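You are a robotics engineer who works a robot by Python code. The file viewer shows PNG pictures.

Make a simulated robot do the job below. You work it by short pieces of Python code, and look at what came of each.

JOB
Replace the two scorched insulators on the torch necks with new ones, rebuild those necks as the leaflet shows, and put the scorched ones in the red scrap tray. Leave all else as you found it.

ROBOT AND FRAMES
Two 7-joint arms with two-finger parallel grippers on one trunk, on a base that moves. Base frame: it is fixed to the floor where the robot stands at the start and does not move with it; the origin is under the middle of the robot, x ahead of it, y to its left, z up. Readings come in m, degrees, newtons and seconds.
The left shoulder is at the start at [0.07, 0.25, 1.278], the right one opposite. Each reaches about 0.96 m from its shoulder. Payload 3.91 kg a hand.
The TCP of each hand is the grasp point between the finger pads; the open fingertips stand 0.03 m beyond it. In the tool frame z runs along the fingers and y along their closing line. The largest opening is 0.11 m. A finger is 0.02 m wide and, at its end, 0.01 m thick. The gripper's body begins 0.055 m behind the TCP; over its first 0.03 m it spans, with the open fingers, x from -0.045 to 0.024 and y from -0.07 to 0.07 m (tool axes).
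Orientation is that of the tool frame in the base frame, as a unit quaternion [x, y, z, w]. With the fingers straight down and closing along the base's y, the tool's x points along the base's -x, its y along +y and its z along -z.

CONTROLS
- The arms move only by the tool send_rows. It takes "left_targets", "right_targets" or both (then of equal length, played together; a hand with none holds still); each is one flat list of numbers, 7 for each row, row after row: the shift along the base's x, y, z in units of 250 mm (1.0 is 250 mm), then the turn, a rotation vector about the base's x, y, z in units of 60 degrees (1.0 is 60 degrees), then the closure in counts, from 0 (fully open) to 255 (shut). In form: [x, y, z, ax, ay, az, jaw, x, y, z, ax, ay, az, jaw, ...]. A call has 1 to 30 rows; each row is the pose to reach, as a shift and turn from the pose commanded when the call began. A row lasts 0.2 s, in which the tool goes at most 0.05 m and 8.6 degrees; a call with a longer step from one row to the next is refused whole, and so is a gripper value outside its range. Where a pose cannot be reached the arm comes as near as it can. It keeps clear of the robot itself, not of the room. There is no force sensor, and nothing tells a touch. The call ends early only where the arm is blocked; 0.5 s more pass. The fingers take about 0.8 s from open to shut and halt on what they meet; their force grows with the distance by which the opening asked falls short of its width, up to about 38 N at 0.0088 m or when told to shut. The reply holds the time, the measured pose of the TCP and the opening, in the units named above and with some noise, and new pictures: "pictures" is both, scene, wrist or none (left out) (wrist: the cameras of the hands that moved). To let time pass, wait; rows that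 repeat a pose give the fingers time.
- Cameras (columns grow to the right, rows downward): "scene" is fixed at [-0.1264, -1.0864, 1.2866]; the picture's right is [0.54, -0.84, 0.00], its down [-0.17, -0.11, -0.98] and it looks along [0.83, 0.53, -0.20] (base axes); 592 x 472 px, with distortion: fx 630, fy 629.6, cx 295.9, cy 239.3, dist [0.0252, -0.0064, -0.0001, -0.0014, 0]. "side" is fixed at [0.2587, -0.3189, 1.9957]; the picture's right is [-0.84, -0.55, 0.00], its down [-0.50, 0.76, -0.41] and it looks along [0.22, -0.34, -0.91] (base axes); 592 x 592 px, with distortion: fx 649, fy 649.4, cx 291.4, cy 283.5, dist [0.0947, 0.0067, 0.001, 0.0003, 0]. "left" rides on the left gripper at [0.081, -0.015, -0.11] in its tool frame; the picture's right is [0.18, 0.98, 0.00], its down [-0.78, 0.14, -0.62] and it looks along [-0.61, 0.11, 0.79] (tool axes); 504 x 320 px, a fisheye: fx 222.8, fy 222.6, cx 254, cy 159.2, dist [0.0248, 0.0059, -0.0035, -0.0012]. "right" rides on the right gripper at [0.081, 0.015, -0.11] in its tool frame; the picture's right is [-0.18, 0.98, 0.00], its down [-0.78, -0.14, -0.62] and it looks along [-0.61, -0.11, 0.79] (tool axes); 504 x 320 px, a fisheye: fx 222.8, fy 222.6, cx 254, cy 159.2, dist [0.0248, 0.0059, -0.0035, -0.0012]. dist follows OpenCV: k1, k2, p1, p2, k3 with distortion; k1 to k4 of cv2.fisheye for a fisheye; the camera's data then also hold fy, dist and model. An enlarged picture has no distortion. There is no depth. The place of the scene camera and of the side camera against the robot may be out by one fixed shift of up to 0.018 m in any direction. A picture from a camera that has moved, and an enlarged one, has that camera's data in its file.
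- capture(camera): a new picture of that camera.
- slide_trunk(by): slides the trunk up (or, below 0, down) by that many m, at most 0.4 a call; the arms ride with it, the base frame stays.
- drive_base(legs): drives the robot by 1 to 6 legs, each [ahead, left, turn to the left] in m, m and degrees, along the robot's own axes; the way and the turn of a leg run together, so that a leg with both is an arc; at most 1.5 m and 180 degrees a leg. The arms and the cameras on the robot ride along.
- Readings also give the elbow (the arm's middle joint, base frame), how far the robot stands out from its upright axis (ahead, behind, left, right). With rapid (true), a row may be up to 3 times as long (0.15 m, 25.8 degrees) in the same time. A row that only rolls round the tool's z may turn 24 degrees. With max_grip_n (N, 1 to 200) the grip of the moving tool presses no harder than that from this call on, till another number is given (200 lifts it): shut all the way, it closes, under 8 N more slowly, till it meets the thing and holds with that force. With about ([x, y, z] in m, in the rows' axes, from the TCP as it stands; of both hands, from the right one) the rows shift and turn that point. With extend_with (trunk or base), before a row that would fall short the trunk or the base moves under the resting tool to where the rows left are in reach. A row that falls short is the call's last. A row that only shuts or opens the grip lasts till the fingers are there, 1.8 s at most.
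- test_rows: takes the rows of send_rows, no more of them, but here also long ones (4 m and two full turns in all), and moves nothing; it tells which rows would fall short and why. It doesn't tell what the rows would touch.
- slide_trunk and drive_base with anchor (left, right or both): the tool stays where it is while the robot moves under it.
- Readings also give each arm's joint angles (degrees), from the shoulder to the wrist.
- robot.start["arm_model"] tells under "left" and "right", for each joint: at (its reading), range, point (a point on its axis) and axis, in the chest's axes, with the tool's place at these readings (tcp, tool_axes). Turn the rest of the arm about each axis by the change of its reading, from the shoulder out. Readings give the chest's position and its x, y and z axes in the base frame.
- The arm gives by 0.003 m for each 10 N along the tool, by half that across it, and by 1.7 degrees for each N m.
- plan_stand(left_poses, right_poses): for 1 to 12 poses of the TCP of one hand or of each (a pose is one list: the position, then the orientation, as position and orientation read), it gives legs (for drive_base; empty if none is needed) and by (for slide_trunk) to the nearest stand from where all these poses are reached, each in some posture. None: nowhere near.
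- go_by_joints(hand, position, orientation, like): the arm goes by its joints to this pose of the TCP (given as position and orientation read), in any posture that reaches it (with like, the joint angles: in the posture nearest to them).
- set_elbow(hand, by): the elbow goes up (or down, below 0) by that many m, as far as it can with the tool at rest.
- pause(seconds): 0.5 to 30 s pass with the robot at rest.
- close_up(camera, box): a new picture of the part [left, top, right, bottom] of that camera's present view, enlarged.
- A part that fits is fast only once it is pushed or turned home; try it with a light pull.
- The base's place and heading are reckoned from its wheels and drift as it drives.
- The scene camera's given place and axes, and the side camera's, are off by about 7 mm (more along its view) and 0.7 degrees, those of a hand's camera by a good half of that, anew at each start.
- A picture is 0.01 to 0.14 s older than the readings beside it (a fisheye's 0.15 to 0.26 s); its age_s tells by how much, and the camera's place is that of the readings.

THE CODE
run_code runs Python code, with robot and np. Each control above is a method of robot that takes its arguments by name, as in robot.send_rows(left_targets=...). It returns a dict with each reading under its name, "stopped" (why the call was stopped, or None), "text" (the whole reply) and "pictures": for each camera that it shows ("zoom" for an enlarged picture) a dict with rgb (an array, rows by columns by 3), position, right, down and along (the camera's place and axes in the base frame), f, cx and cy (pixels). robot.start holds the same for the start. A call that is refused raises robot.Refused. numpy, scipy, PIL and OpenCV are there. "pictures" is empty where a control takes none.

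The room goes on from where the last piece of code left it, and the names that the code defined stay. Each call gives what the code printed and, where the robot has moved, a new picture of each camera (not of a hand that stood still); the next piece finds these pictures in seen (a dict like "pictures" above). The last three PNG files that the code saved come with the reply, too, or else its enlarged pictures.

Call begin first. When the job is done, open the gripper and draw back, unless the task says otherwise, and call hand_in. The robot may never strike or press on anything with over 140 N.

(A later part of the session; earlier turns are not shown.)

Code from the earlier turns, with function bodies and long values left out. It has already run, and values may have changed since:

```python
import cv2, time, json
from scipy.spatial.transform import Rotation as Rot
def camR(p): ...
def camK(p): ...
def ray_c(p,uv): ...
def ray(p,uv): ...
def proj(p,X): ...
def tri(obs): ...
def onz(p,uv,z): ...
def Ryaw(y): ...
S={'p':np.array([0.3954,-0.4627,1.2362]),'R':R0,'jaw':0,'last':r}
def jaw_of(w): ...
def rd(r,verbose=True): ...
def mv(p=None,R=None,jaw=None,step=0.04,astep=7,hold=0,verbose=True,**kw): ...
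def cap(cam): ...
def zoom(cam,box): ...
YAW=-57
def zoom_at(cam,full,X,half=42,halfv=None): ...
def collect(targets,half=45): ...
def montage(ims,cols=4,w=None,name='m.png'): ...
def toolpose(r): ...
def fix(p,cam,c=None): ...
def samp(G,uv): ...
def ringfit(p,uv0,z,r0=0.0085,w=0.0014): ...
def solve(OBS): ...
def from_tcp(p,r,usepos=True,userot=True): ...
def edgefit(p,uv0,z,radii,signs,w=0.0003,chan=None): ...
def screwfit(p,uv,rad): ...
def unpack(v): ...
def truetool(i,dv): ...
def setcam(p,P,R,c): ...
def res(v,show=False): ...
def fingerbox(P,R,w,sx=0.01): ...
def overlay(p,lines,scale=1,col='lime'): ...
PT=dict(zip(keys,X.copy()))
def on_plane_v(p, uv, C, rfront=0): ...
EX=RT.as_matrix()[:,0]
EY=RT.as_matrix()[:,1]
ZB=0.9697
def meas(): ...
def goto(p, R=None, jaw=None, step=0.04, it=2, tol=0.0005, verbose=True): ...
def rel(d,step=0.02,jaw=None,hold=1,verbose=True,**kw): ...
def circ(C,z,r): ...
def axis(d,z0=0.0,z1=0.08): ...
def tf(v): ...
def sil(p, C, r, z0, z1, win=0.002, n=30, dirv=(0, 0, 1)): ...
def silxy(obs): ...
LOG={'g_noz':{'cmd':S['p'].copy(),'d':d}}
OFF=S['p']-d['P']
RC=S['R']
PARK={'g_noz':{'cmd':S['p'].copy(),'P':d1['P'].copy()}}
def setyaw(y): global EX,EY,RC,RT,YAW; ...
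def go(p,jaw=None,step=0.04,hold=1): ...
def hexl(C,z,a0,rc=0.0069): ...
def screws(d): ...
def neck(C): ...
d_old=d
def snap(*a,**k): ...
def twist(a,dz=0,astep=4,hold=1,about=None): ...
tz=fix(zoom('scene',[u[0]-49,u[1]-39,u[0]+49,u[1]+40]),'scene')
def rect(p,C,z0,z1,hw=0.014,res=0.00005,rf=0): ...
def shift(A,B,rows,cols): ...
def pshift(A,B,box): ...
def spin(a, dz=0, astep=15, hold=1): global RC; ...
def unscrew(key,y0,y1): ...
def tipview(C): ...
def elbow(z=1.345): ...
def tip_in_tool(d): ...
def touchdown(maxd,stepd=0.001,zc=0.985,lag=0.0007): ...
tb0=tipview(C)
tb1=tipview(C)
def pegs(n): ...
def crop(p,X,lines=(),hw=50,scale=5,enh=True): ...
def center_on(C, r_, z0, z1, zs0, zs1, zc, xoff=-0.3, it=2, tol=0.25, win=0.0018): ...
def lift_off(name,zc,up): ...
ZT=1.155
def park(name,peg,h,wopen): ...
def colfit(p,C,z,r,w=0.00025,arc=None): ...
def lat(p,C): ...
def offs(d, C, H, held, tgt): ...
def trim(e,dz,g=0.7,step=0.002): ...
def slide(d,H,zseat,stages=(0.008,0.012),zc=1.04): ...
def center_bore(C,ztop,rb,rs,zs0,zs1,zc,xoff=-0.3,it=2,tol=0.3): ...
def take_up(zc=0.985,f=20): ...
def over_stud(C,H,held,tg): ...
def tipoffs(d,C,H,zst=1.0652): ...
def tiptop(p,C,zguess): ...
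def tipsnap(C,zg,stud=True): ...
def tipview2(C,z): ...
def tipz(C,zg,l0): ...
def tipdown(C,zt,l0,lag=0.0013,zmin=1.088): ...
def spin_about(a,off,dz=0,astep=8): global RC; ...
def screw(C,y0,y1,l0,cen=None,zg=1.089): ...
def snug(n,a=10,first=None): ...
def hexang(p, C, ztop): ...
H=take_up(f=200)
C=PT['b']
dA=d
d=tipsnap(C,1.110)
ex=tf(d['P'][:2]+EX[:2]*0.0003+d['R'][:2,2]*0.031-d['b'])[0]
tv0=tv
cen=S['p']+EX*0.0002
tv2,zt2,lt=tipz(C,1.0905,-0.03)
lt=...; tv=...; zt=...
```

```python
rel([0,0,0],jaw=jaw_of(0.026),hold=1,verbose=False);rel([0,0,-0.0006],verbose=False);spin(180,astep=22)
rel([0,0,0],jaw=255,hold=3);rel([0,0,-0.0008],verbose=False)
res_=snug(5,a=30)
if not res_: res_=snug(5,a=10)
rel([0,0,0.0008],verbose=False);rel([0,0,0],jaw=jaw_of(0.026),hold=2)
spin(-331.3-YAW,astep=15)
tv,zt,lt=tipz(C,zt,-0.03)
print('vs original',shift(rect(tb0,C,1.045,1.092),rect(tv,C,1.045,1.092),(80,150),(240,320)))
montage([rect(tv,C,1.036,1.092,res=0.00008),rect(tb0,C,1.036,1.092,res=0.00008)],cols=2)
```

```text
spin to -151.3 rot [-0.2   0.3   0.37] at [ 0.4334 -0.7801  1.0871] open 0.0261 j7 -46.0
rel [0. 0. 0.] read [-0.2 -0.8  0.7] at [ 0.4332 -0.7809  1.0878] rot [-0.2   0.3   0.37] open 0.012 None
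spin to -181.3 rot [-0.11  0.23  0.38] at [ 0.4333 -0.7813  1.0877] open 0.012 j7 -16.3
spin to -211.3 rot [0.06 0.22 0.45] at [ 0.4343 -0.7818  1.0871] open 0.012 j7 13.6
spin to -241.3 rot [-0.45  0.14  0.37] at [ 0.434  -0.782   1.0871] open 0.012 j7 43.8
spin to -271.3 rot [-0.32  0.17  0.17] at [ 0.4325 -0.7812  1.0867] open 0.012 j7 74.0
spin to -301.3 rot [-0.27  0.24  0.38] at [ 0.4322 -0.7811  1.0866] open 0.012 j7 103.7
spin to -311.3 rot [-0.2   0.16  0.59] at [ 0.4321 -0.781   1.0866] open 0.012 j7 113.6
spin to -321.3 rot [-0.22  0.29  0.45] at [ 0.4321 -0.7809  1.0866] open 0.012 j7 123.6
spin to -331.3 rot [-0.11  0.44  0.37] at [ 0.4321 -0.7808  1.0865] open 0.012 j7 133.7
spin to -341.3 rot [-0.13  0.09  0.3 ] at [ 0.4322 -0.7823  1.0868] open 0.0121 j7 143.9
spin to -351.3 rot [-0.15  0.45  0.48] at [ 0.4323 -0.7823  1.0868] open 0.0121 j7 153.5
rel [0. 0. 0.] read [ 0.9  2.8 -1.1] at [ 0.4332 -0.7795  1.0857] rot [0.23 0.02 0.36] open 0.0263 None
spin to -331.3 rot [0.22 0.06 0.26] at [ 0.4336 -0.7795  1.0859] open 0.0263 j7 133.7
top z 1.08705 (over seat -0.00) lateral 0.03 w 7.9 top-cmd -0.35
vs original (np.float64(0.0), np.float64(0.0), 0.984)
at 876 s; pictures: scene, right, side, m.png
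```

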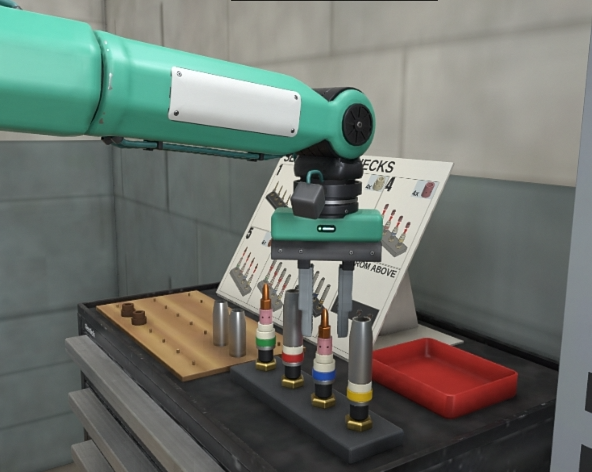

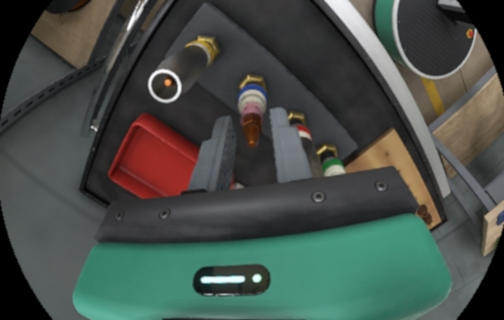

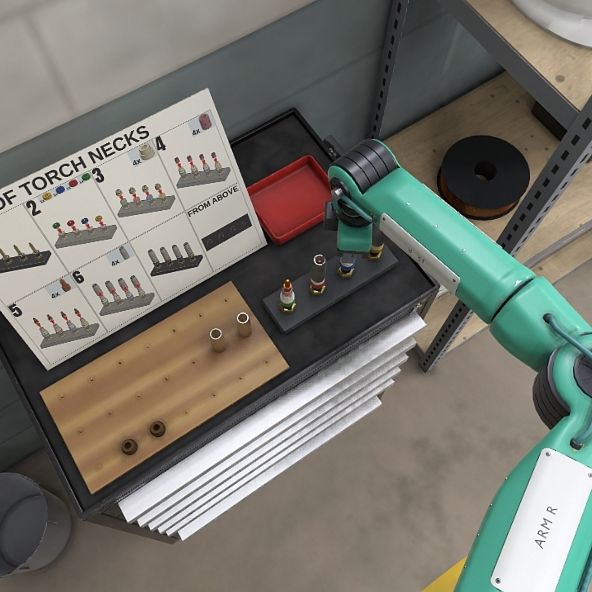

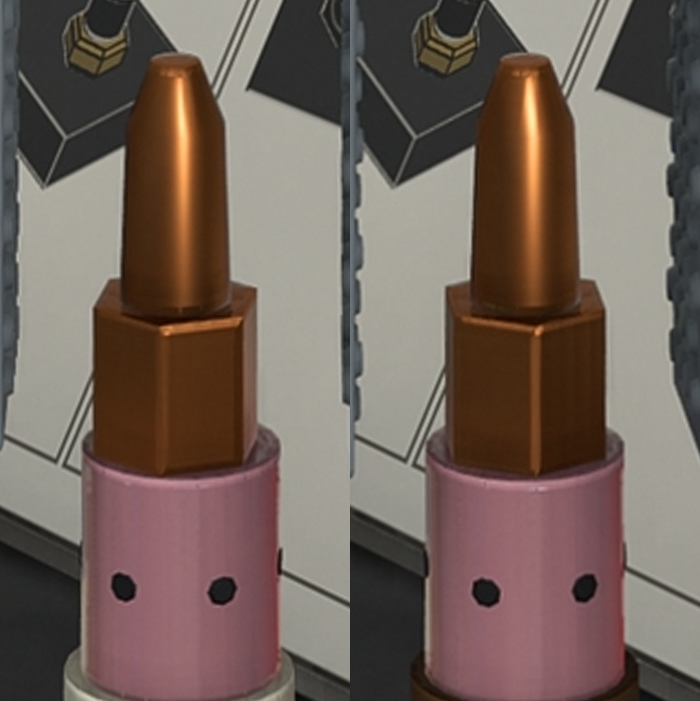

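```python
spin(-261.3-YAW,astep=15)
rel([0,0,0],jaw=255,hold=3);rel([0,0,-0.0005],verbose=False)
res_=snug(6,a=7.5)
rel([0,0,0.0005],verbose=False);rel([0,0,0],jaw=jaw_of(0.026),hold=2)
spin(-331.3-YAW,astep=15)
tv0=tv;tv,zt,lt=tipz(C,zt,-0.03)
def fine(a,b,C):
    A=rect(a,C,1.0835,1.0878,hw=0.0016,res=0.00001).astype(np.float32);B=rect(b,C,1.083,1.0883,hw=0.0021,res=0.00001).astype(np.float32)
    m=cv2.matchTemplate(B,A,cv2.TM_CCOEFF_NORMED);y,x=np.unravel_index(m.argmax(),m.shape);return round(-(y-50)*.01,2),round(float(m.max()),3)
print('height vs original: before',fine(tb0,tv0,C),'now',fine(tb0,tv,C),'| check 280 deg',fine(tb1,tb0,C))
montage([rect(tv0,C,1.036,1.092,res=0.00008),rect(tv,C,1.036,1.092,res=0.00008)],cols=2)
```

```text
spin to -261.3 rot [0.14 0.34 0.38] at [ 0.4329 -0.7799  1.0852] open 0.0263 j7 63.5
rel [0. 0. 0.] read [-0.4 -1.4  0.5] at [ 0.4325 -0.7813  1.0857] rot [-0.1   0.24  0.38] open 0.0122 None
spin to -268.8 rot [-0.16  0.16  0.58] at [ 0.4325 -0.7813  1.0857] open 0.0122 j7 71.1
spin to -276.3 rot [-0.07  0.25  0.71] at [ 0.4325 -0.7813  1.0857] open 0.0122 j7 78.5
spin to -283.8 rot [0.02 0.16 0.73] at [ 0.4324 -0.7814  1.0857] open 0.0122 j7 85.7
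spin to -291.3 rot [-0.29  0.22  0.68] at [ 0.4324 -0.7813  1.0857] open 0.0122 j7 93.5
spin to -298.8 rot [-0.08  0.35  0.81] at [ 0.4325 -0.7814  1.0857] open 0.0122 j7 100.8
spin to -306.3 rot [-0.16  0.31  0.46] at [ 0.4324 -0.7813  1.0857] open 0.0122 j7 108.6
rel [0. 0. 0.] read [0.6 0.4 1.3] at [ 0.4331 -0.7809  1.087 ] rot [-0.05  0.36  0.3 ] open 0.0261 None
spin to -331.3 rot [ 0.   -0.    0.01] at [ 0.4329 -0.7806  1.0867] open 0.0261 j7 134.0
top z 1.08700 (over seat -0.05) lateral 0.03 w 7.9 top-cmd -0.30
height vs original: before (np.float64(-0.02), 0.98) now (np.float64(-0.05), 0.98) | check 280 deg (np.float64(-0.5), 0.996)
at 888 s; pictures: scene, side, m.png
```

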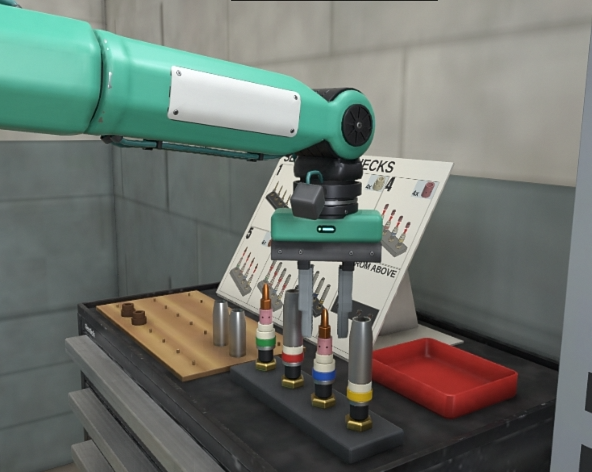

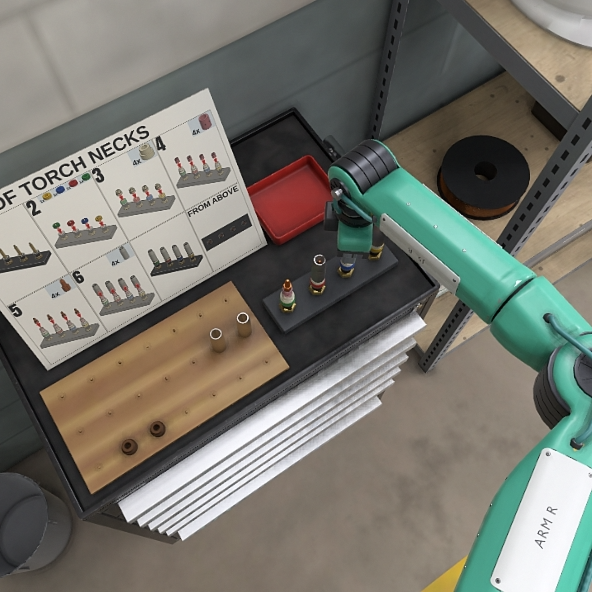

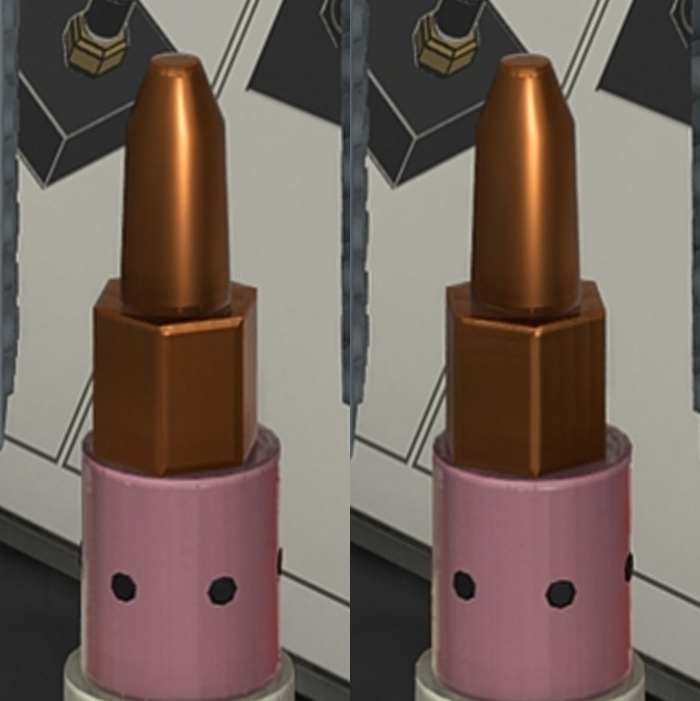

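```python
rel([0,0,0.045],step=0.008);spin(-78-YAW,astep=20)
C=PT['g'];cg=LOG['g_tip']['cmd'][:2]-OFF[:2];print(cg,C)
cg=C[:2]+np.array([-0.0001,0.0002])
go([*(S['p']-OFF)[:2],1.14]);go([*cg,1.14]);go([*cg,1.105],step=0.012);go([*cg,1.0872],step=0.006)
d=snap(zc=1.06,wz=1.06);xy,r2,q2=colfit(d['wr'],C,1.087,.0015);print(r2,q2,'tool-tip',tf(d['P'][:2]-xy),'tool-C',tf(d['P']-C))
montage([overlay(d['wr'],[axis(d),circ(xy,1.087,.0015)])])
```

```text
rel [ 0.  0. 45.] read [-0.5 -0.5 46.1] at [ 0.4326 -0.7812  1.1329] rot [-0.11 -0.03  0.37] open 0.0261 None
spin to -78.0 rot [-0.14 -0.18  0.34] at [ 0.4351 -0.7829  1.1325] open 0.0261 j7 -119.5
[ 0.4809 -0.6724] [ 0.4806 -0.6712  1.0924]
go [ 0.4334 -0.7815  1.14  ] read err [ 0.2 -0.6 -1.3] rot [-0.25  0.06  0.18] open 0.0261 j [20.7, 93.4, -20.9, 74.0, -87.0, 90.5, -119.4] None
go [ 0.4805 -0.671   1.14  ] read err [-0.9 -0.6 -0.5] rot [-0.25  0.06  0.18] open 0.0261 j [27.4, 83.3, -17.6, 87.8, -96.7, 99.5, -102.4] None
go [ 0.4805 -0.671   1.105 ] read err [-0.5 -0.  -1.4] rot [-0.25  0.06  0.18] open 0.0261 j [23.0, 83.8, -18.9, 87.9, -96.0, 93.8, -102.2] None
go [ 0.4805 -0.671   1.0872] read err [-0.1  1.5 -1.5] rot [-0.25  0.06  0.18] open 0.0261 j [21.3, 83.8, -19.6, 87.9, -96.1, 91.4, -102.2] None
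snap P [ 0.4798 -0.6702  1.0871] P-cmd [-0.62  0.78 -0.12] q 52 tilt [-0.23  0.02  0.21]
1.5881567563431431 55.07917885413609 tool-tip [0.5727 0.0231] tool-C [ 1.1121 -0.5032]
at 898 s; pictures: scene, right, side, m.png
```

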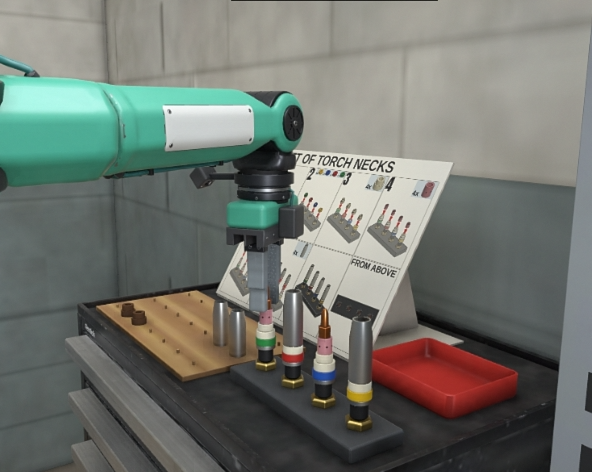

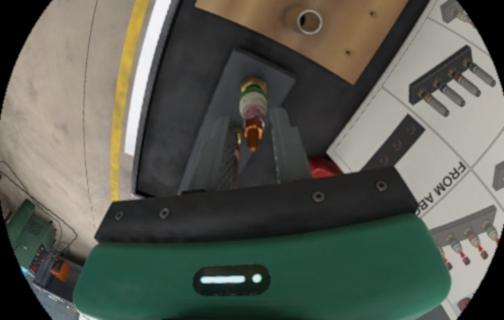

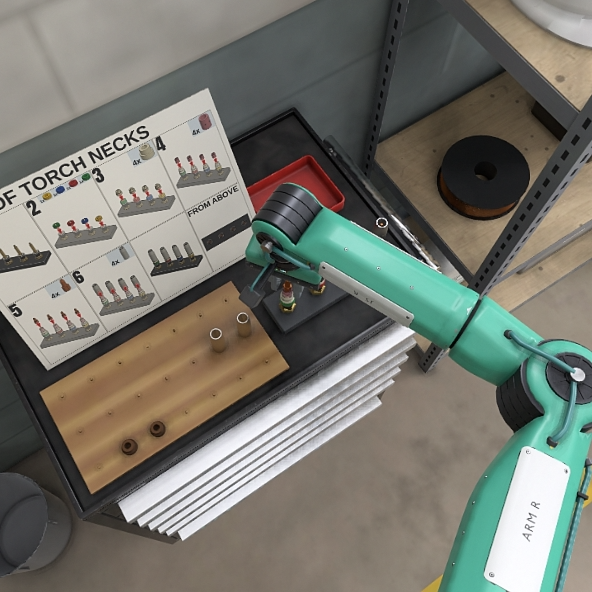

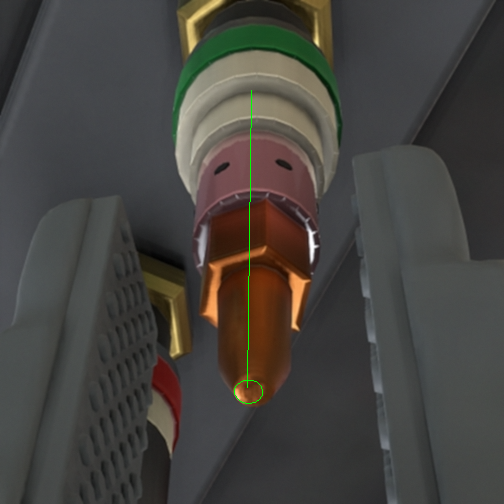

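```python
rel(EY*0.0006-EX*0.0007,verbose=False)
rel([0,0,0],jaw=255,hold=3);rel([0,0,-0.0005],verbose=False)
res_=snug(5,a=7.5)
rel([0,0,0.0005],verbose=False);rel([0,0,0],jaw=jaw_of(0.026),hold=2)
spin(-145.6-YAW,astep=15)
tv,zt,lt=tipz(C,1.087,-0.2)
print('vs tz (67 deg loose)',fine(tz,tv,C))
montage([rect(d_old['sc'],C,1.018,1.092,res=0.0001),rect(tv,C,1.018,1.092,res=0.0001)],cols=2)
```

```text
rel [0. 0. 0.] read [-0.2  0.9  0.1] at [ 0.4797 -0.6702  1.0866] rot [-0.18  0.14  0.18] open 0.0119 None
spin to -85.5 rot [-0.08  0.08  0.77] at [ 0.4798 -0.6702  1.0866] open 0.0119 j7 -95.6
spin to -93.0 rot [-0.08  0.08  0.41] at [ 0.48   -0.6702  1.0866] open 0.012 j7 -87.6
spin to -100.5 rot [0.   0.   0.52] at [ 0.4801 -0.6703  1.0866] open 0.012 j7 -80.4
spin to -108.0 rot [0.03 0.16 0.59] at [ 0.4802 -0.6703  1.0866] open 0.012 j7 -72.7
spin to -115.5 rot [-0.06  0.1   0.59] at [ 0.481  -0.6701  1.0877] open 0.012 j7 -65.3
rel [0. 0. 0.] read [-0.1 -1.6 -2.5] at [ 0.4809 -0.6717  1.0853] rot [0.1  0.06 0.18] open 0.0259 None
spin to -145.6 rot [-0.1   0.33  0.29] at [ 0.4811 -0.6712  1.086 ] open 0.0259 j7 -35.0
top z 1.08705 (over seat -0.00) lateral -0.05 w 7.9 top-cmd -0.07
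vs tz (67 deg loose) (np.float64(-0.18), 0.996)
at 908 s; pictures: scene, right, side, m.png
```

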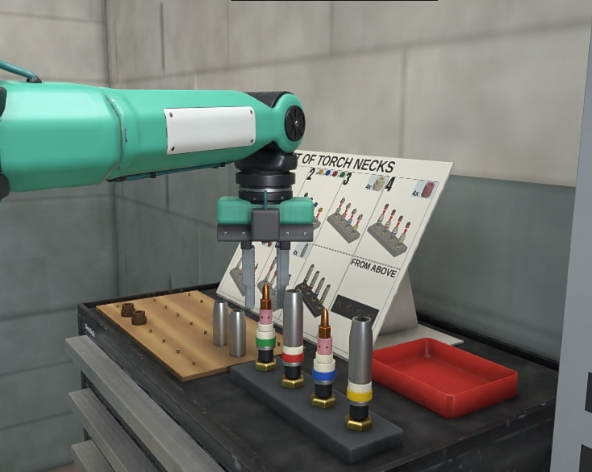

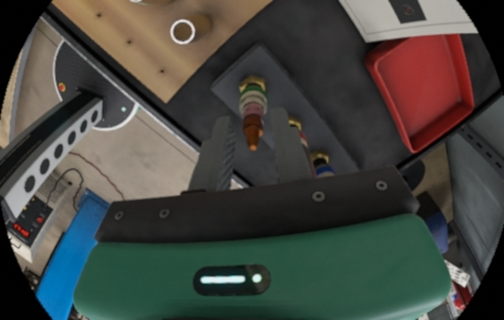

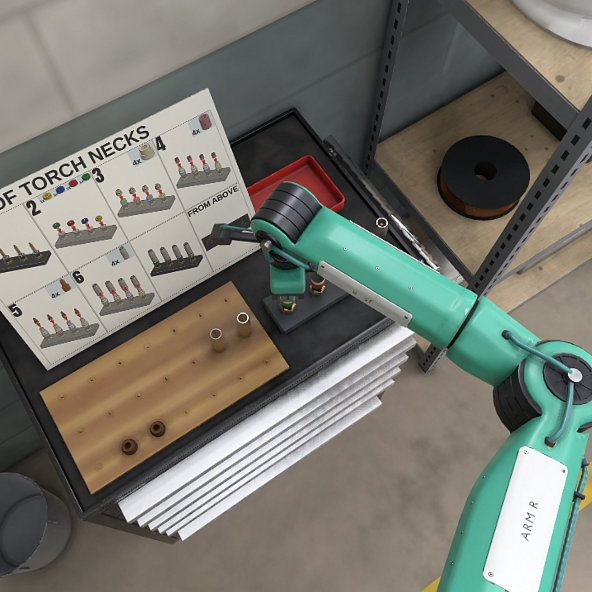

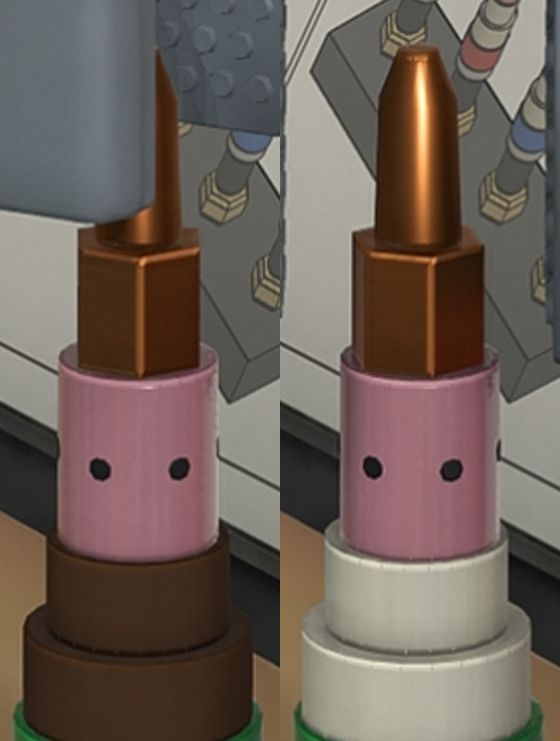

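```python
rel([0,0,0.045],step=0.008);spin(-57-YAW,astep=20)
go([*(S['p']-OFF)[:2],1.14],jaw=jaw_of(0.038));C=PARK['g_noz']['P'][:2]+EX[:2]*0.001
go([*C,1.14]);elbow(1.33);go([*C,1.072],step=0.02)
d=snap(zc=1.0,wz=1.03);u_,rr,q=ringfit(d['wr'],proj(d['wr'],[*C,ZB+.062])[0],ZB+.062,r0=0.0083);Xw=onz(d['wr'],u_,ZB+.062);print(rr,q,'tool-rim',tf(d['P']-Xw),sil(d['sc'],C,.0115,ZB+.02,ZB+.04))
montage([overlay(d['sc'],[axis(d)]),overlay(d['wr'],[axis(d),circ(Xw,ZB+.062,.009)])],cols=2,w=450)
```

```text
rel [ 0.  0. 45.] read [ 0.4  0.8 45.9] at [ 0.4815 -0.6704  1.1319] rot [-0.07  0.22  0.4 ] open 0.0259 None
spin to -57.0 rot [-0.25  0.26  0.28] at [ 0.4806 -0.6699  1.1308] open 0.0259 j7 -123.5
go [ 0.4812 -0.6716  1.14  ] read err [-1.2  0.9 -1.3] rot [-0.09  0.31  0.18] open 0.038 j [29.5, 83.7, -20.4, 87.6, -96.2, 99.2, -123.5] None
go [ 0.517  -0.5985  1.14  ] read err [ 0.6  0.8 -0.8] rot [-0.04  0.41  0.18] open 0.038 j [39.1, 74.2, -24.3, 92.5, -102.2, 106.2, -114.0] None
elbow [0.1466, -0.6408, 1.2749] [58.3, 79.8, -49.8, 92.5, -95.2, 99.3, -112.9] [0.5173, -0.5965, 1.1391]
go [ 0.517  -0.5985  1.072 ] read err [-0.4  0.3 -1.9] rot [-0.14  0.47  0.13] open 0.038 j [51.9, 79.8, -52.6, 92.1, -96.5, 90.2, -113.0] None
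snap P [ 0.5166 -0.5983  1.0712] P-cmd [-0.35  0.14 -0.76] q 141 tilt [-0.18  0.34  0.25]
8.25470012454813 367.1355225093874 tool-rim [ 0.4452 -0.7862] (np.float64(0.2200000000000058), np.float64(11.6), array([ 0.6133, -0.7899,  0.    ]), array([19., 15.]))
at 916 s; pictures: scene, right, side, m.png
```

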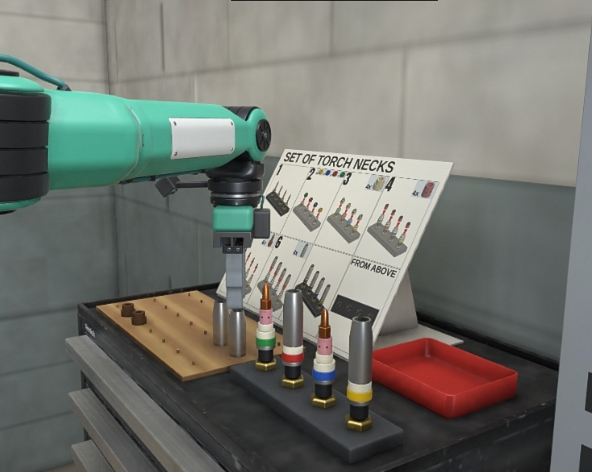

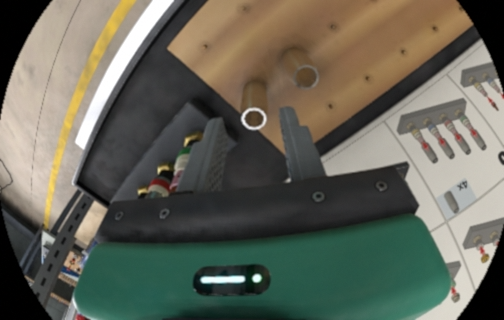

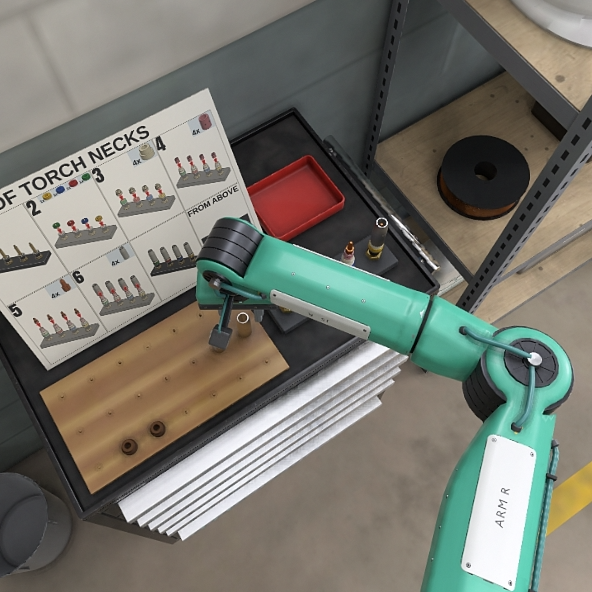

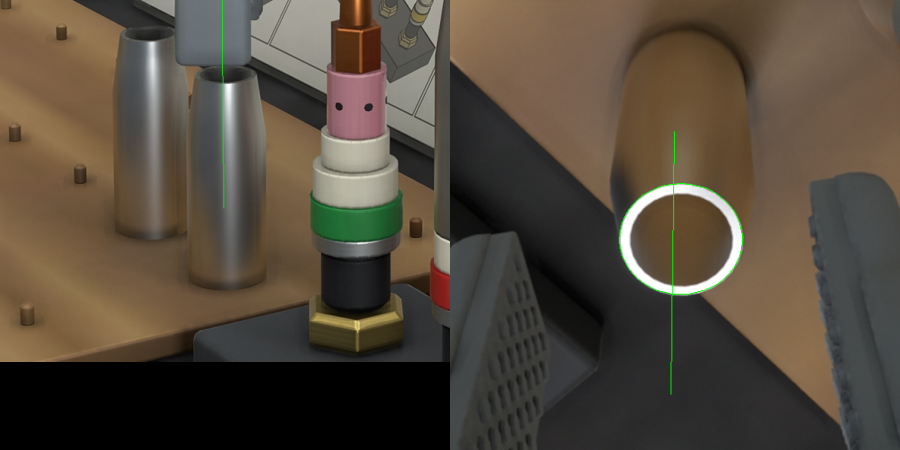

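```python
RC=Rot.from_rotvec([0.12,-0.2,0],degrees=True)*RC
go([*((S['p']-OFF)[:2]+(-EX*0.0008+EY*0.0006)[:2]),ZB+0.044+0.0008],step=0.01)
H=take_up(f=200);C=PT['g']
def nozoffs(d,C,H,tw=(.0092,1.0315,1.037)):
    zb=d['P'][2]-H;A=d['P']+d['R'][:,2]*H
    m,rr,t,q=sil(d['sc'],A,.0115,zb+.001,zb+.009,0.0016)
    m2,rr2,t2,q2=sil(d['wr'],A,.0115,zb+.0005,zb+.004,0.0009)
    xy,r3,q3=colfit(d['wr'],A,zb,.0115,arc=lambda c:c[:,:2]@EX[:2]>0.55)
    a=np.linalg.solve([t[:2],EY[:2]],[t[:2]@A[:2]+m/1e3,EY[:2]@A[:2]+0.0002])
    print(f'  held scene r {rr:.2f} q {q}; hand outline off {m2:.2f} r {rr2:.2f} q {q2}; edge r {r3:.2f} q {q3:.0f} edge-tool',tf(xy-A[:2]))
    b=silxy([(d['sc'],C,.0115,1.023,1.028,0.0016),(d['wr'],C,*tw,0.0016)])
    e=tf(a-b);print('  held-tool',tf(a-A[:2]),'target-C',tf(b-C[:2]),'HELD-TARGET',e,'underside z',round(zb,4));d['a']=a;d['b']=b;d['zb']=zb;return e
go([*(S['p']-OFF)[:2],ZT]);go([*C[:2],ZT]);go([*C[:2],1.087+0.005+H],step=0.006)
d=snap(zc=1.062,wz=1.075);e=nozoffs(d,C,H)
montage([overlay(d['sc'],[circ(d['a'],d['zb'],.0115),circ(d['b'],1.0302,.0115)]),overlay(d['wr'],[circ(d['a'],d['zb'],.0115),circ(d['a'],d['zb']+.062,.009),circ(d['b'],1.0302,.0115)])],cols=2)
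```

```text
go [ 0.5179 -0.5988  1.0145] read err [-0.2  2.1  0.8] rot [ 0.1  -0.05  0.18] open 0.038 j [47.2, 78.6, -54.7, 90.4, -97.8, 83.0, -113.5] None
rel [0. 0. 0.] read [-0.1  0.4  0.1] at [ 0.5176 -0.5963  1.0154] rot [-0.16 -0.3   0.13] open 0.0228 None
snap P [ 0.5176 -0.5976  1.0143] P-cmd [-0.29  1.2  -0.22] q 107 tilt [-0.17 -0.28  0.18]
hang 0.04457903235788718
rel [ 0.  0. 20.] read [-0.2 -2.2 18.8] at [ 0.5174 -0.5986  1.0342] rot [-0.16 -0.3   0.13] open 0.0228 None
go [ 0.5179 -0.5988  1.155 ] read err [-0.8  1.1 -1.3] rot [-0.16 -0.3   0.13] open 0.0228 j [58.2, 79.5, -47.4, 92.5, -95.5, 101.1, -112.8] None
go [ 0.5179 -0.5988  1.155 ] read err [-0.8  1.1 -1.3] rot [-0.16 -0.3   0.13] open 0.0228 j [58.2, 79.5, -47.4, 92.6, -95.5, 101.1, -112.8] None
go [ 0.4806 -0.6712  1.155 ] read err [ 1.   1.1 -0.2] rot [-0.16 -0.3   0.13] open 0.0228 j [55.0, 86.8, -47.5, 88.0, -92.4, 97.1, -122.9] None
go [ 0.4806 -0.6712  1.1366] read err [ 0.1  1.4 -0.4] rot [-0.16 -0.3   0.13] open 0.0228 j [53.3, 87.1, -48.5, 88.1, -92.2, 94.3, -123.0] None
snap P [ 0.4804 -0.6709  1.1362] P-cmd [-0.11  0.32 -0.35] q 160 tilt [-0.25 -0.27  0.18]
  held scene r 11.54 q [117.  40.]; hand outline off -0.24 r 11.56 q [41. 18.]; edge r 11.51 q 43 edge-tool [-0.5602  0.2565]
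  sil  [off -0.40 r 11.46 q [14. 25.]] [off 1.48 r 9.20 q [41. 44.]]
  held-tool [-0.513  0.2  ] target-C [ 0.3473 -1.4402] HELD-TARGET [-0.8047  1.7959] underside z 1.0916
at 928 s; pictures: scene, right, side, m.png
```

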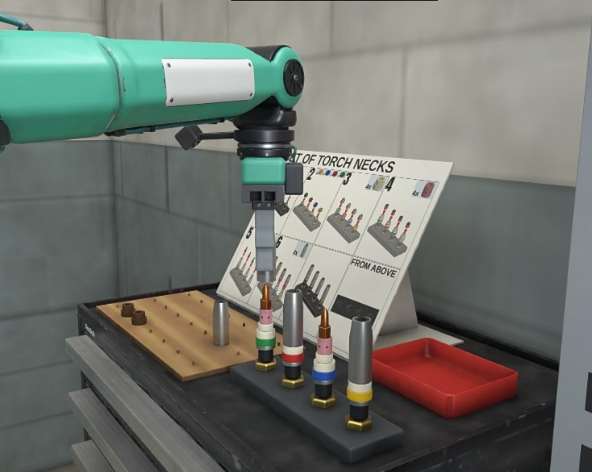

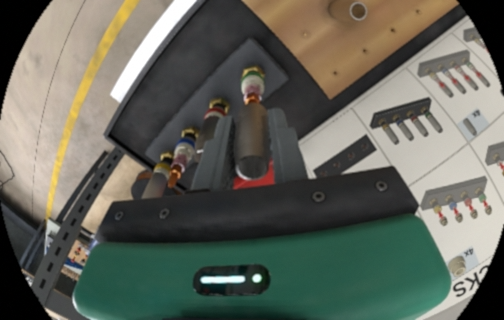

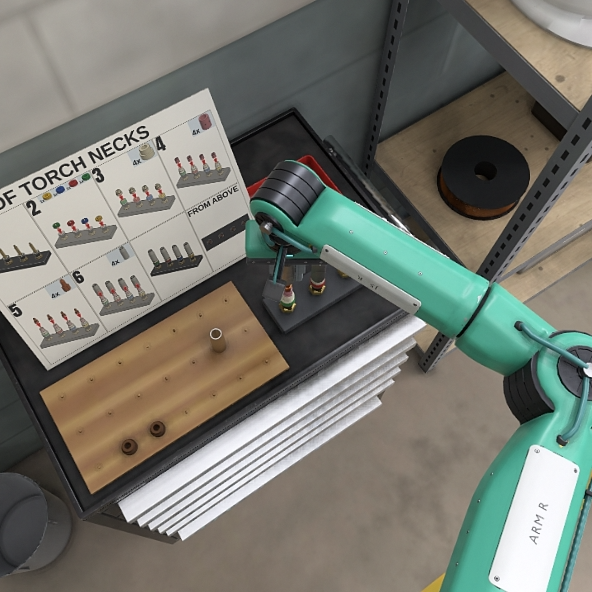

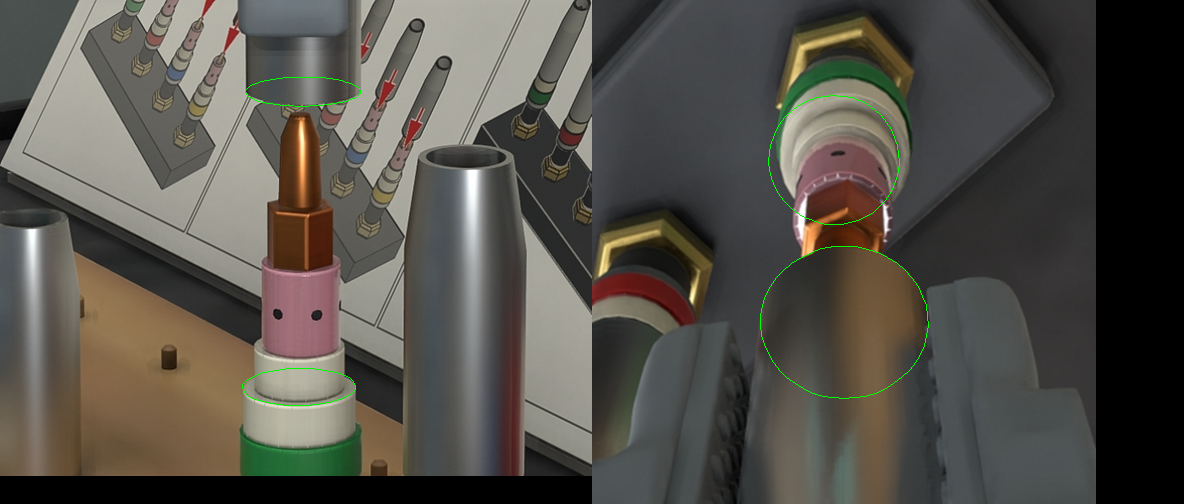

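```python
FL=(.0115,1.0225,1.0285)
e=nozoffs(d,C,H,FL)
if np.abs(e).max()>1.5: raise RuntimeError('off')
trim(e,-0.018,step=0.004);d=snap(zc=1.055,wz=1.06);e=nozoffs(d,C,H,FL)
if np.abs(e).max()>1.5: raise RuntimeError('off')
trim(e,1.0595-d['zb'],step=0.004);d=snap(zc=1.05,wz=1.05);e=nozoffs(d,C,H,FL)
if np.abs(e).max()>1.0: raise RuntimeError('off')
trim(e,1.047-d['zb'],step=0.003);d=snap(zc=1.045,wz=1.045);e=nozoffs(d,C,H,FL)
montage([overlay(d['sc'],[circ(d['a'],d['zb'],.0115),circ(d['b'],1.0302,.0115)]),overlay(d['wr'],[circ(d['a'],d['zb'],.0115),circ(d['b'],1.0302,.0115)])],cols=2)
```

```text
held scene r 11.54 q [117.  40.]; hand outline off -0.24 r 11.56 q [41. 18.]; edge r 11.51 q 43 edge-tool [-0.5602  0.2565]
  sil  [off -0.40 r 11.46 q [14. 25.]] [off -0.36 r 11.58 q [65. 82.]]
  held-tool [-0.513  0.2  ] target-C [0.4167 0.4475] HELD-TARGET [-0.8741 -0.0918] underside z 1.0916
rel [ -0.28   0.55 -18.  ] read [ -0.4  -0.2 -18.6] at [ 0.4803 -0.6701  1.1177] rot [-0.16 -0.3   0.13] open 0.0228 None
snap P [ 0.48   -0.6703  1.1178] P-cmd [-0.27  0.3  -0.76] q 150 tilt [-0.15 -0.21  0.15]
  held scene r 11.04 q [113.  18.]; hand outline off -0.18 r 11.54 q [45. 24.]; edge r 11.25 q 39 edge-tool [-0.2073  0.2097]
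  sil  [off -0.40 r 11.46 q [15. 26.]] [off 0.22 r 11.60 q [75. 94.]]
  held-tool [-0.1726  0.2   ] target-C [ 0.3948 -0.1481] HELD-TARGET [0.2554 0.424 ] underside z 1.0732
rel [ -0.15  -0.31 -13.74] read [ -1.    0.8 -13.6] at [ 0.4793 -0.6694  1.1041] rot [-0.16 -0.3   0.13] open 0.0228 None
snap P [ 0.4794 -0.6704  1.105 ] P-cmd [-0.76  0.56  0.18] q 145 tilt [-0.21 -0.24  0.23]
  held scene r 11.54 q [95. 12.]; hand outline off -0.18 r 11.54 q [43. 17.]; edge r 11.31 q 55 edge-tool [-0.2722  0.2086]
  sil  [off -0.40 r 11.46 q [16. 28.]] [off 0.16 r 11.58 q [75. 97.]]
  held-tool [-0.5528  0.2   ] target-C [ 0.397  -0.0902] HELD-TARGET [ 0.1303 -0.2054] underside z 1.0604
rel [  0.17   0.   -13.44] read [  0.5  -1.2 -12.4] at [ 0.4797 -0.6706  1.0918] rot [-0.06 -0.36  0.13] open 0.0228 None
snap P [ 0.4798 -0.6706  1.0924] P-cmd [-0.53  0.33  0.99] q 138 tilt [-0.23 -0.36  0.24]
  held scene r 11.54 q [53. 21.]; hand outline off -0.40 r 11.36 q [46. 10.]; edge r 11.32 q 64 edge-tool [-0.2631  0.217 ]
  sil  [off -0.32 r 11.38 q [14. 26.]] [off -0.02 r 11.60 q [70. 92.]]
  held-tool [-0.5529  0.2   ] target-C [0.3231 0.0796] HELD-TARGET [-0.2724 -0.0932] underside z 1.0478
at 933 s; pictures: scene, right, side, m.png
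```

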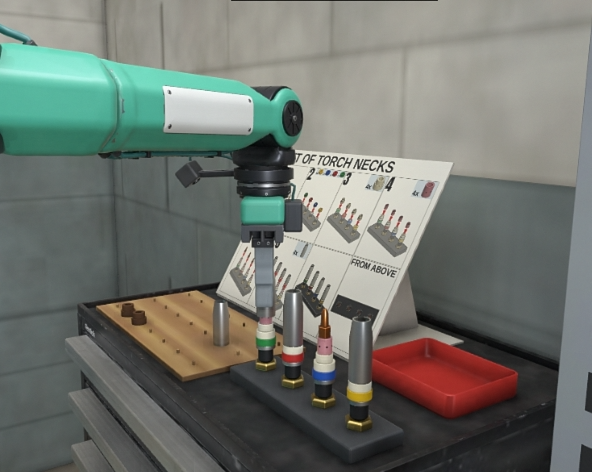

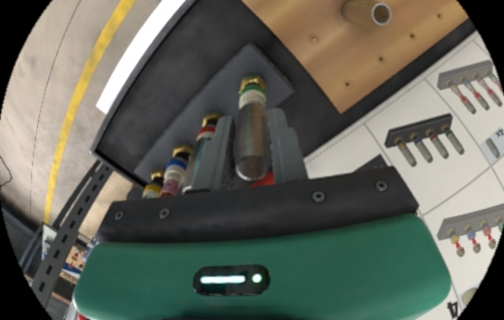

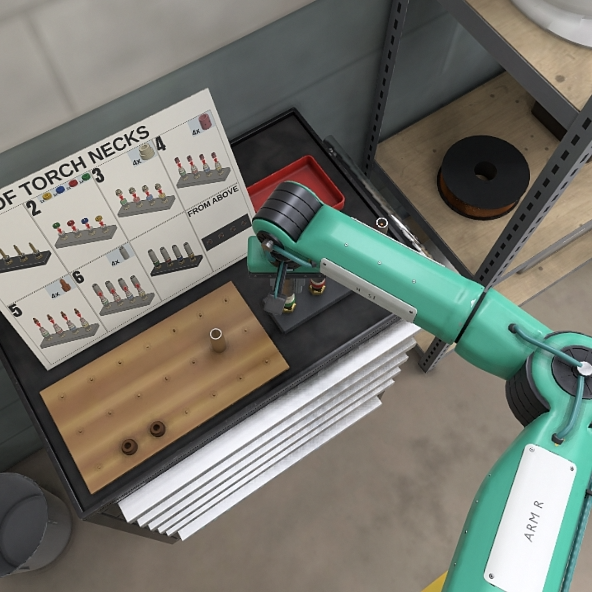

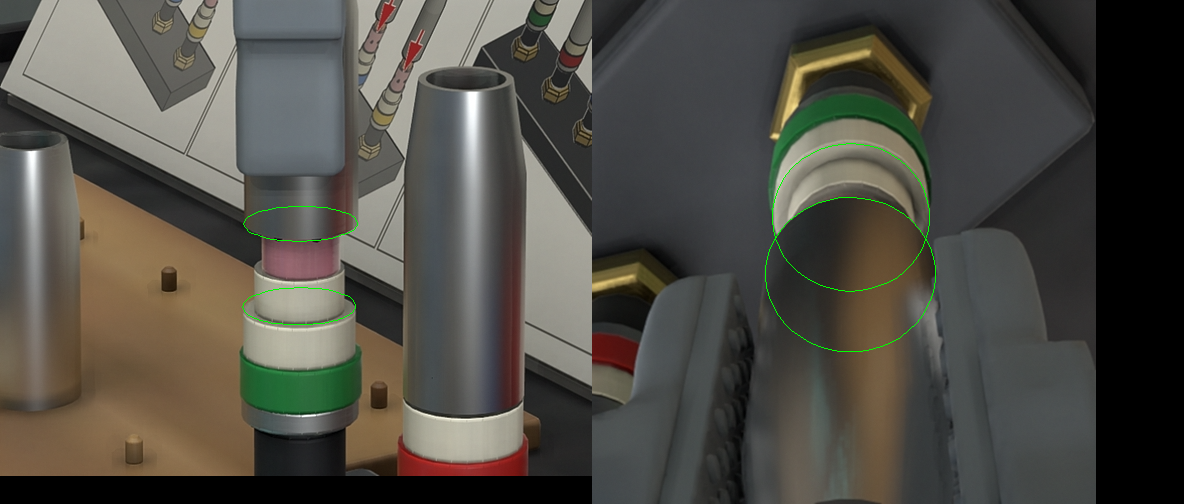

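```python
trim(e,1.0415-d['zb'],step=0.002);d=snap(zc=1.045,wz=1.04);e=nozoffs(d,C,H,FL);dA=d
base=d['P'][2]-S['p'][2]
trim(e,-0.002,step=0.001)
for k in range(6):
    d=snap(zc=1.045,wz=1.04);lag=(d['P'][2]-S['p'][2]-base)*1e3;print('underside',round(d['P'][2]-H,4),'lag',round(lag,2))
    if lag>2.2 or d['P'][2]-H<1.031:break
    rel([0,0,-0.002],step=0.001,verbose=False)
montage([dA['sc'],d['sc'],d['wr']],cols=3,w=500)
```

```text
rel [-0.05  0.2  -6.31] read [ 0.6  1.  -4.7] at [ 0.4803 -0.6696  1.0871] rot [-0.32 -0.35  0.03] open 0.0228 None
snap P [ 0.4801 -0.6707  1.0886] P-cmd [-0.14  0.07  3.47] q 135 tilt [-0.34 -0.31  0.09]
  held scene r 11.54 q [42. 33.]; hand outline off -0.38 r 11.34 q [40.  9.]; edge r 11.41 q 78 edge-tool [-0.2831  0.3166]
  sil  [off -0.34 r 11.40 q [13. 25.]] [off 0.12 r 11.62 q [59. 86.]]
  held-tool [-0.633  0.2  ] target-C [ 0.3381 -0.0572] HELD-TARGET [-0.6519  0.2135] underside z 1.044
rel [-0.37  0.3  -2.  ] read [-0.4 -0.4 -0.6] at [ 0.4799 -0.6699  1.0865] rot [-0.37 -0.45  0.13] open 0.0228 None
snap P [ 0.4801 -0.6706  1.0879] P-cmd [ 0.27 -0.11  4.81] q 135 tilt [-0.32 -0.5   0.15]
underside 1.0433 lag 1.34
snap P [ 0.4796 -0.6706  1.0869] P-cmd [-0.24 -0.15  5.82] q 134 tilt [-0.6  -0.6   0.08]
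underside 1.0423 lag 2.35
at 937 s; pictures: scene, right, side, m.png
```

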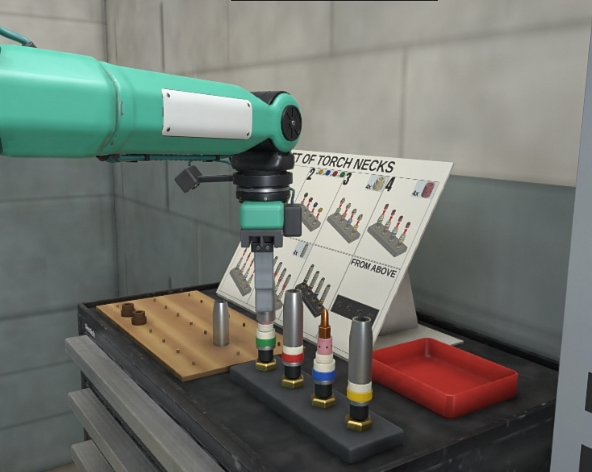

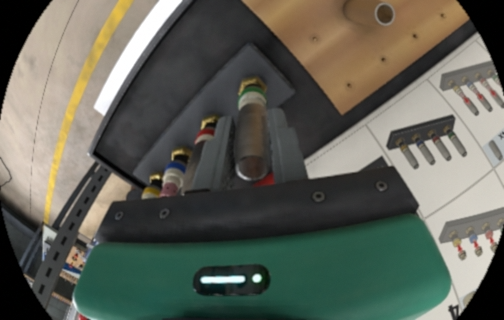

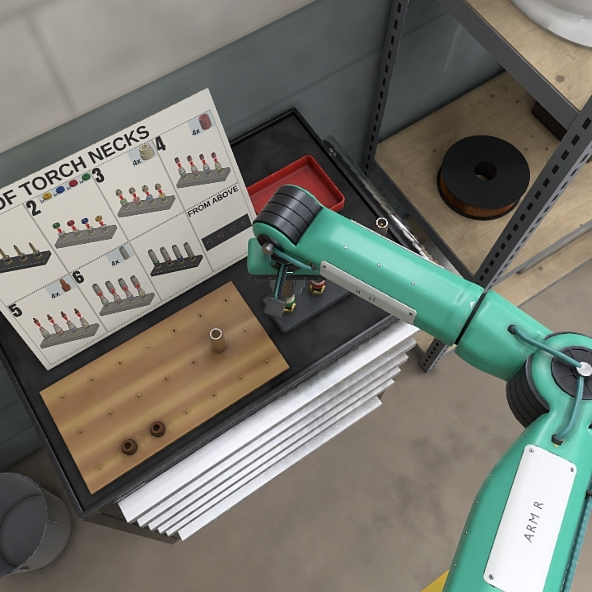

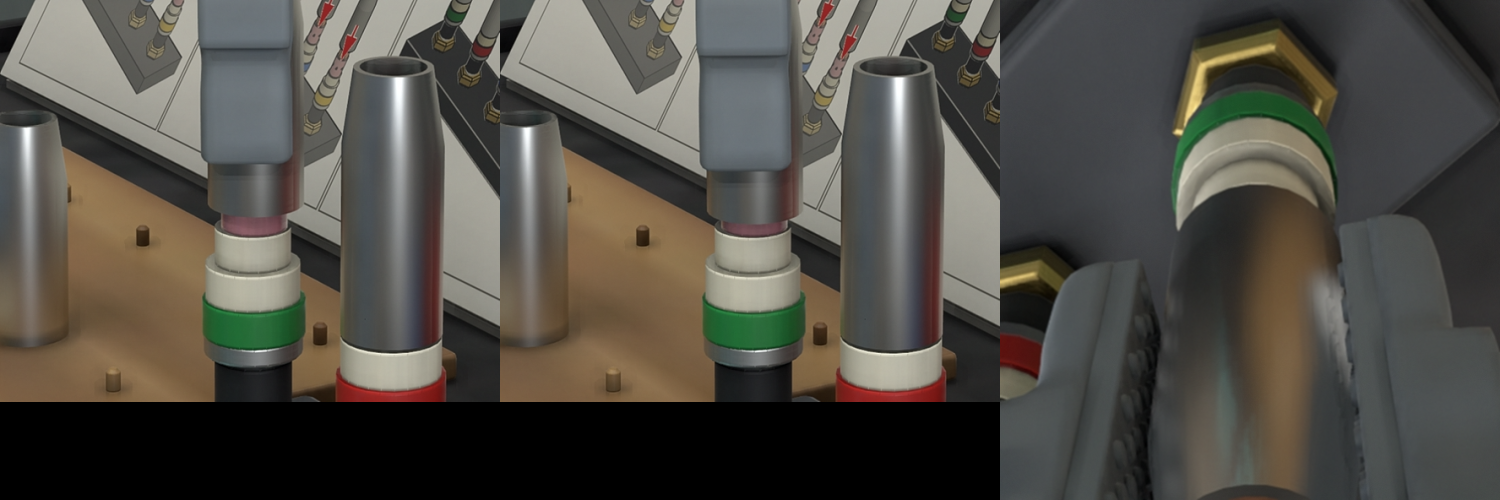

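```python
print(S['last']['text'])
ims=[rect(d['sc'],C,1.018,1.075,res=0.00008,hw=0.016)]
for k in range(3):
    rel([0,0,0.0025],step=0.0012,verbose=False);d=snap(zc=1.045,wz=1.04);ims.append(rect(d['sc'],C,1.018,1.075,res=0.00008,hw=0.016))
e=nozoffs(d,C,H,FL)
montage(ims,cols=4)
```

```text
time: 937.2
left_position: [0.5006, -0.0113, 1.2338]
left_orientation: [0.0, 1.0, 0.001, 0.0]
left_opening: 0.1098
left_joint angles: [104.4, 18.2, -89.2, 102.6, -75.6, 92.2, -95.2]
left_elbow: [0.4455, 0.3551, 1.4064]
right_position: [0.4796, -0.6696, 1.0869]
right_orientation: [0.477, 0.879, -0.002, 0.007]
right_opening: 0.0228
right_joint angles: [48.7, 87.2, -51.3, 88.2, -92.4, 86.7, -122.7]
right_elbow: [0.1027, -0.6473, 1.2952]
trunk travel left (down, up): [-0.745, 0.195]
robot x, y, heading: [-0.0012, -0.0026, -0.3]
stands out: [0.546, 0.29, 0.414, 0.721]
chest position: [0.0033, -0.0013, 1.3096]
chest axes: [[1.0, -0.0001, -0.0026], [0.0001, 1.0, 0.0013], [0.0026, -0.0013, 1.0]]
snap P [ 0.4799 -0.6705  1.0869] P-cmd [ 0.   -0.09  3.27] q 134 tilt [-0.37 -0.34  0.13]
snap P [ 0.48   -0.6707  1.0869] P-cmd [ 0.08 -0.2   0.79] q 136 tilt [-0.35 -0.21  0.14]
snap P [ 0.4801 -0.6706  1.0869] P-cmd [ 0.25 -0.1  -1.7 ] q 140 tilt [-0.26 -0.15  0.27]
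  held scene r 11.56 q [31. 28.]; hand outline off -0.38 r 11.34 q [39.  9.]; edge r 11.27 q 126 edge-tool [-0.2832  0.1649]
  sil  [off -0.34 r 11.40 q [13. 24.]] [off -0.04 r 11.62 q [53. 84.]]
  held-tool [-0.653  0.2  ] target-C [0.3442 0.1071] HELD-TARGET [-0.4641  0.0594] underside z 1.0423
at 941 s; pictures: scene, side, m.png
```

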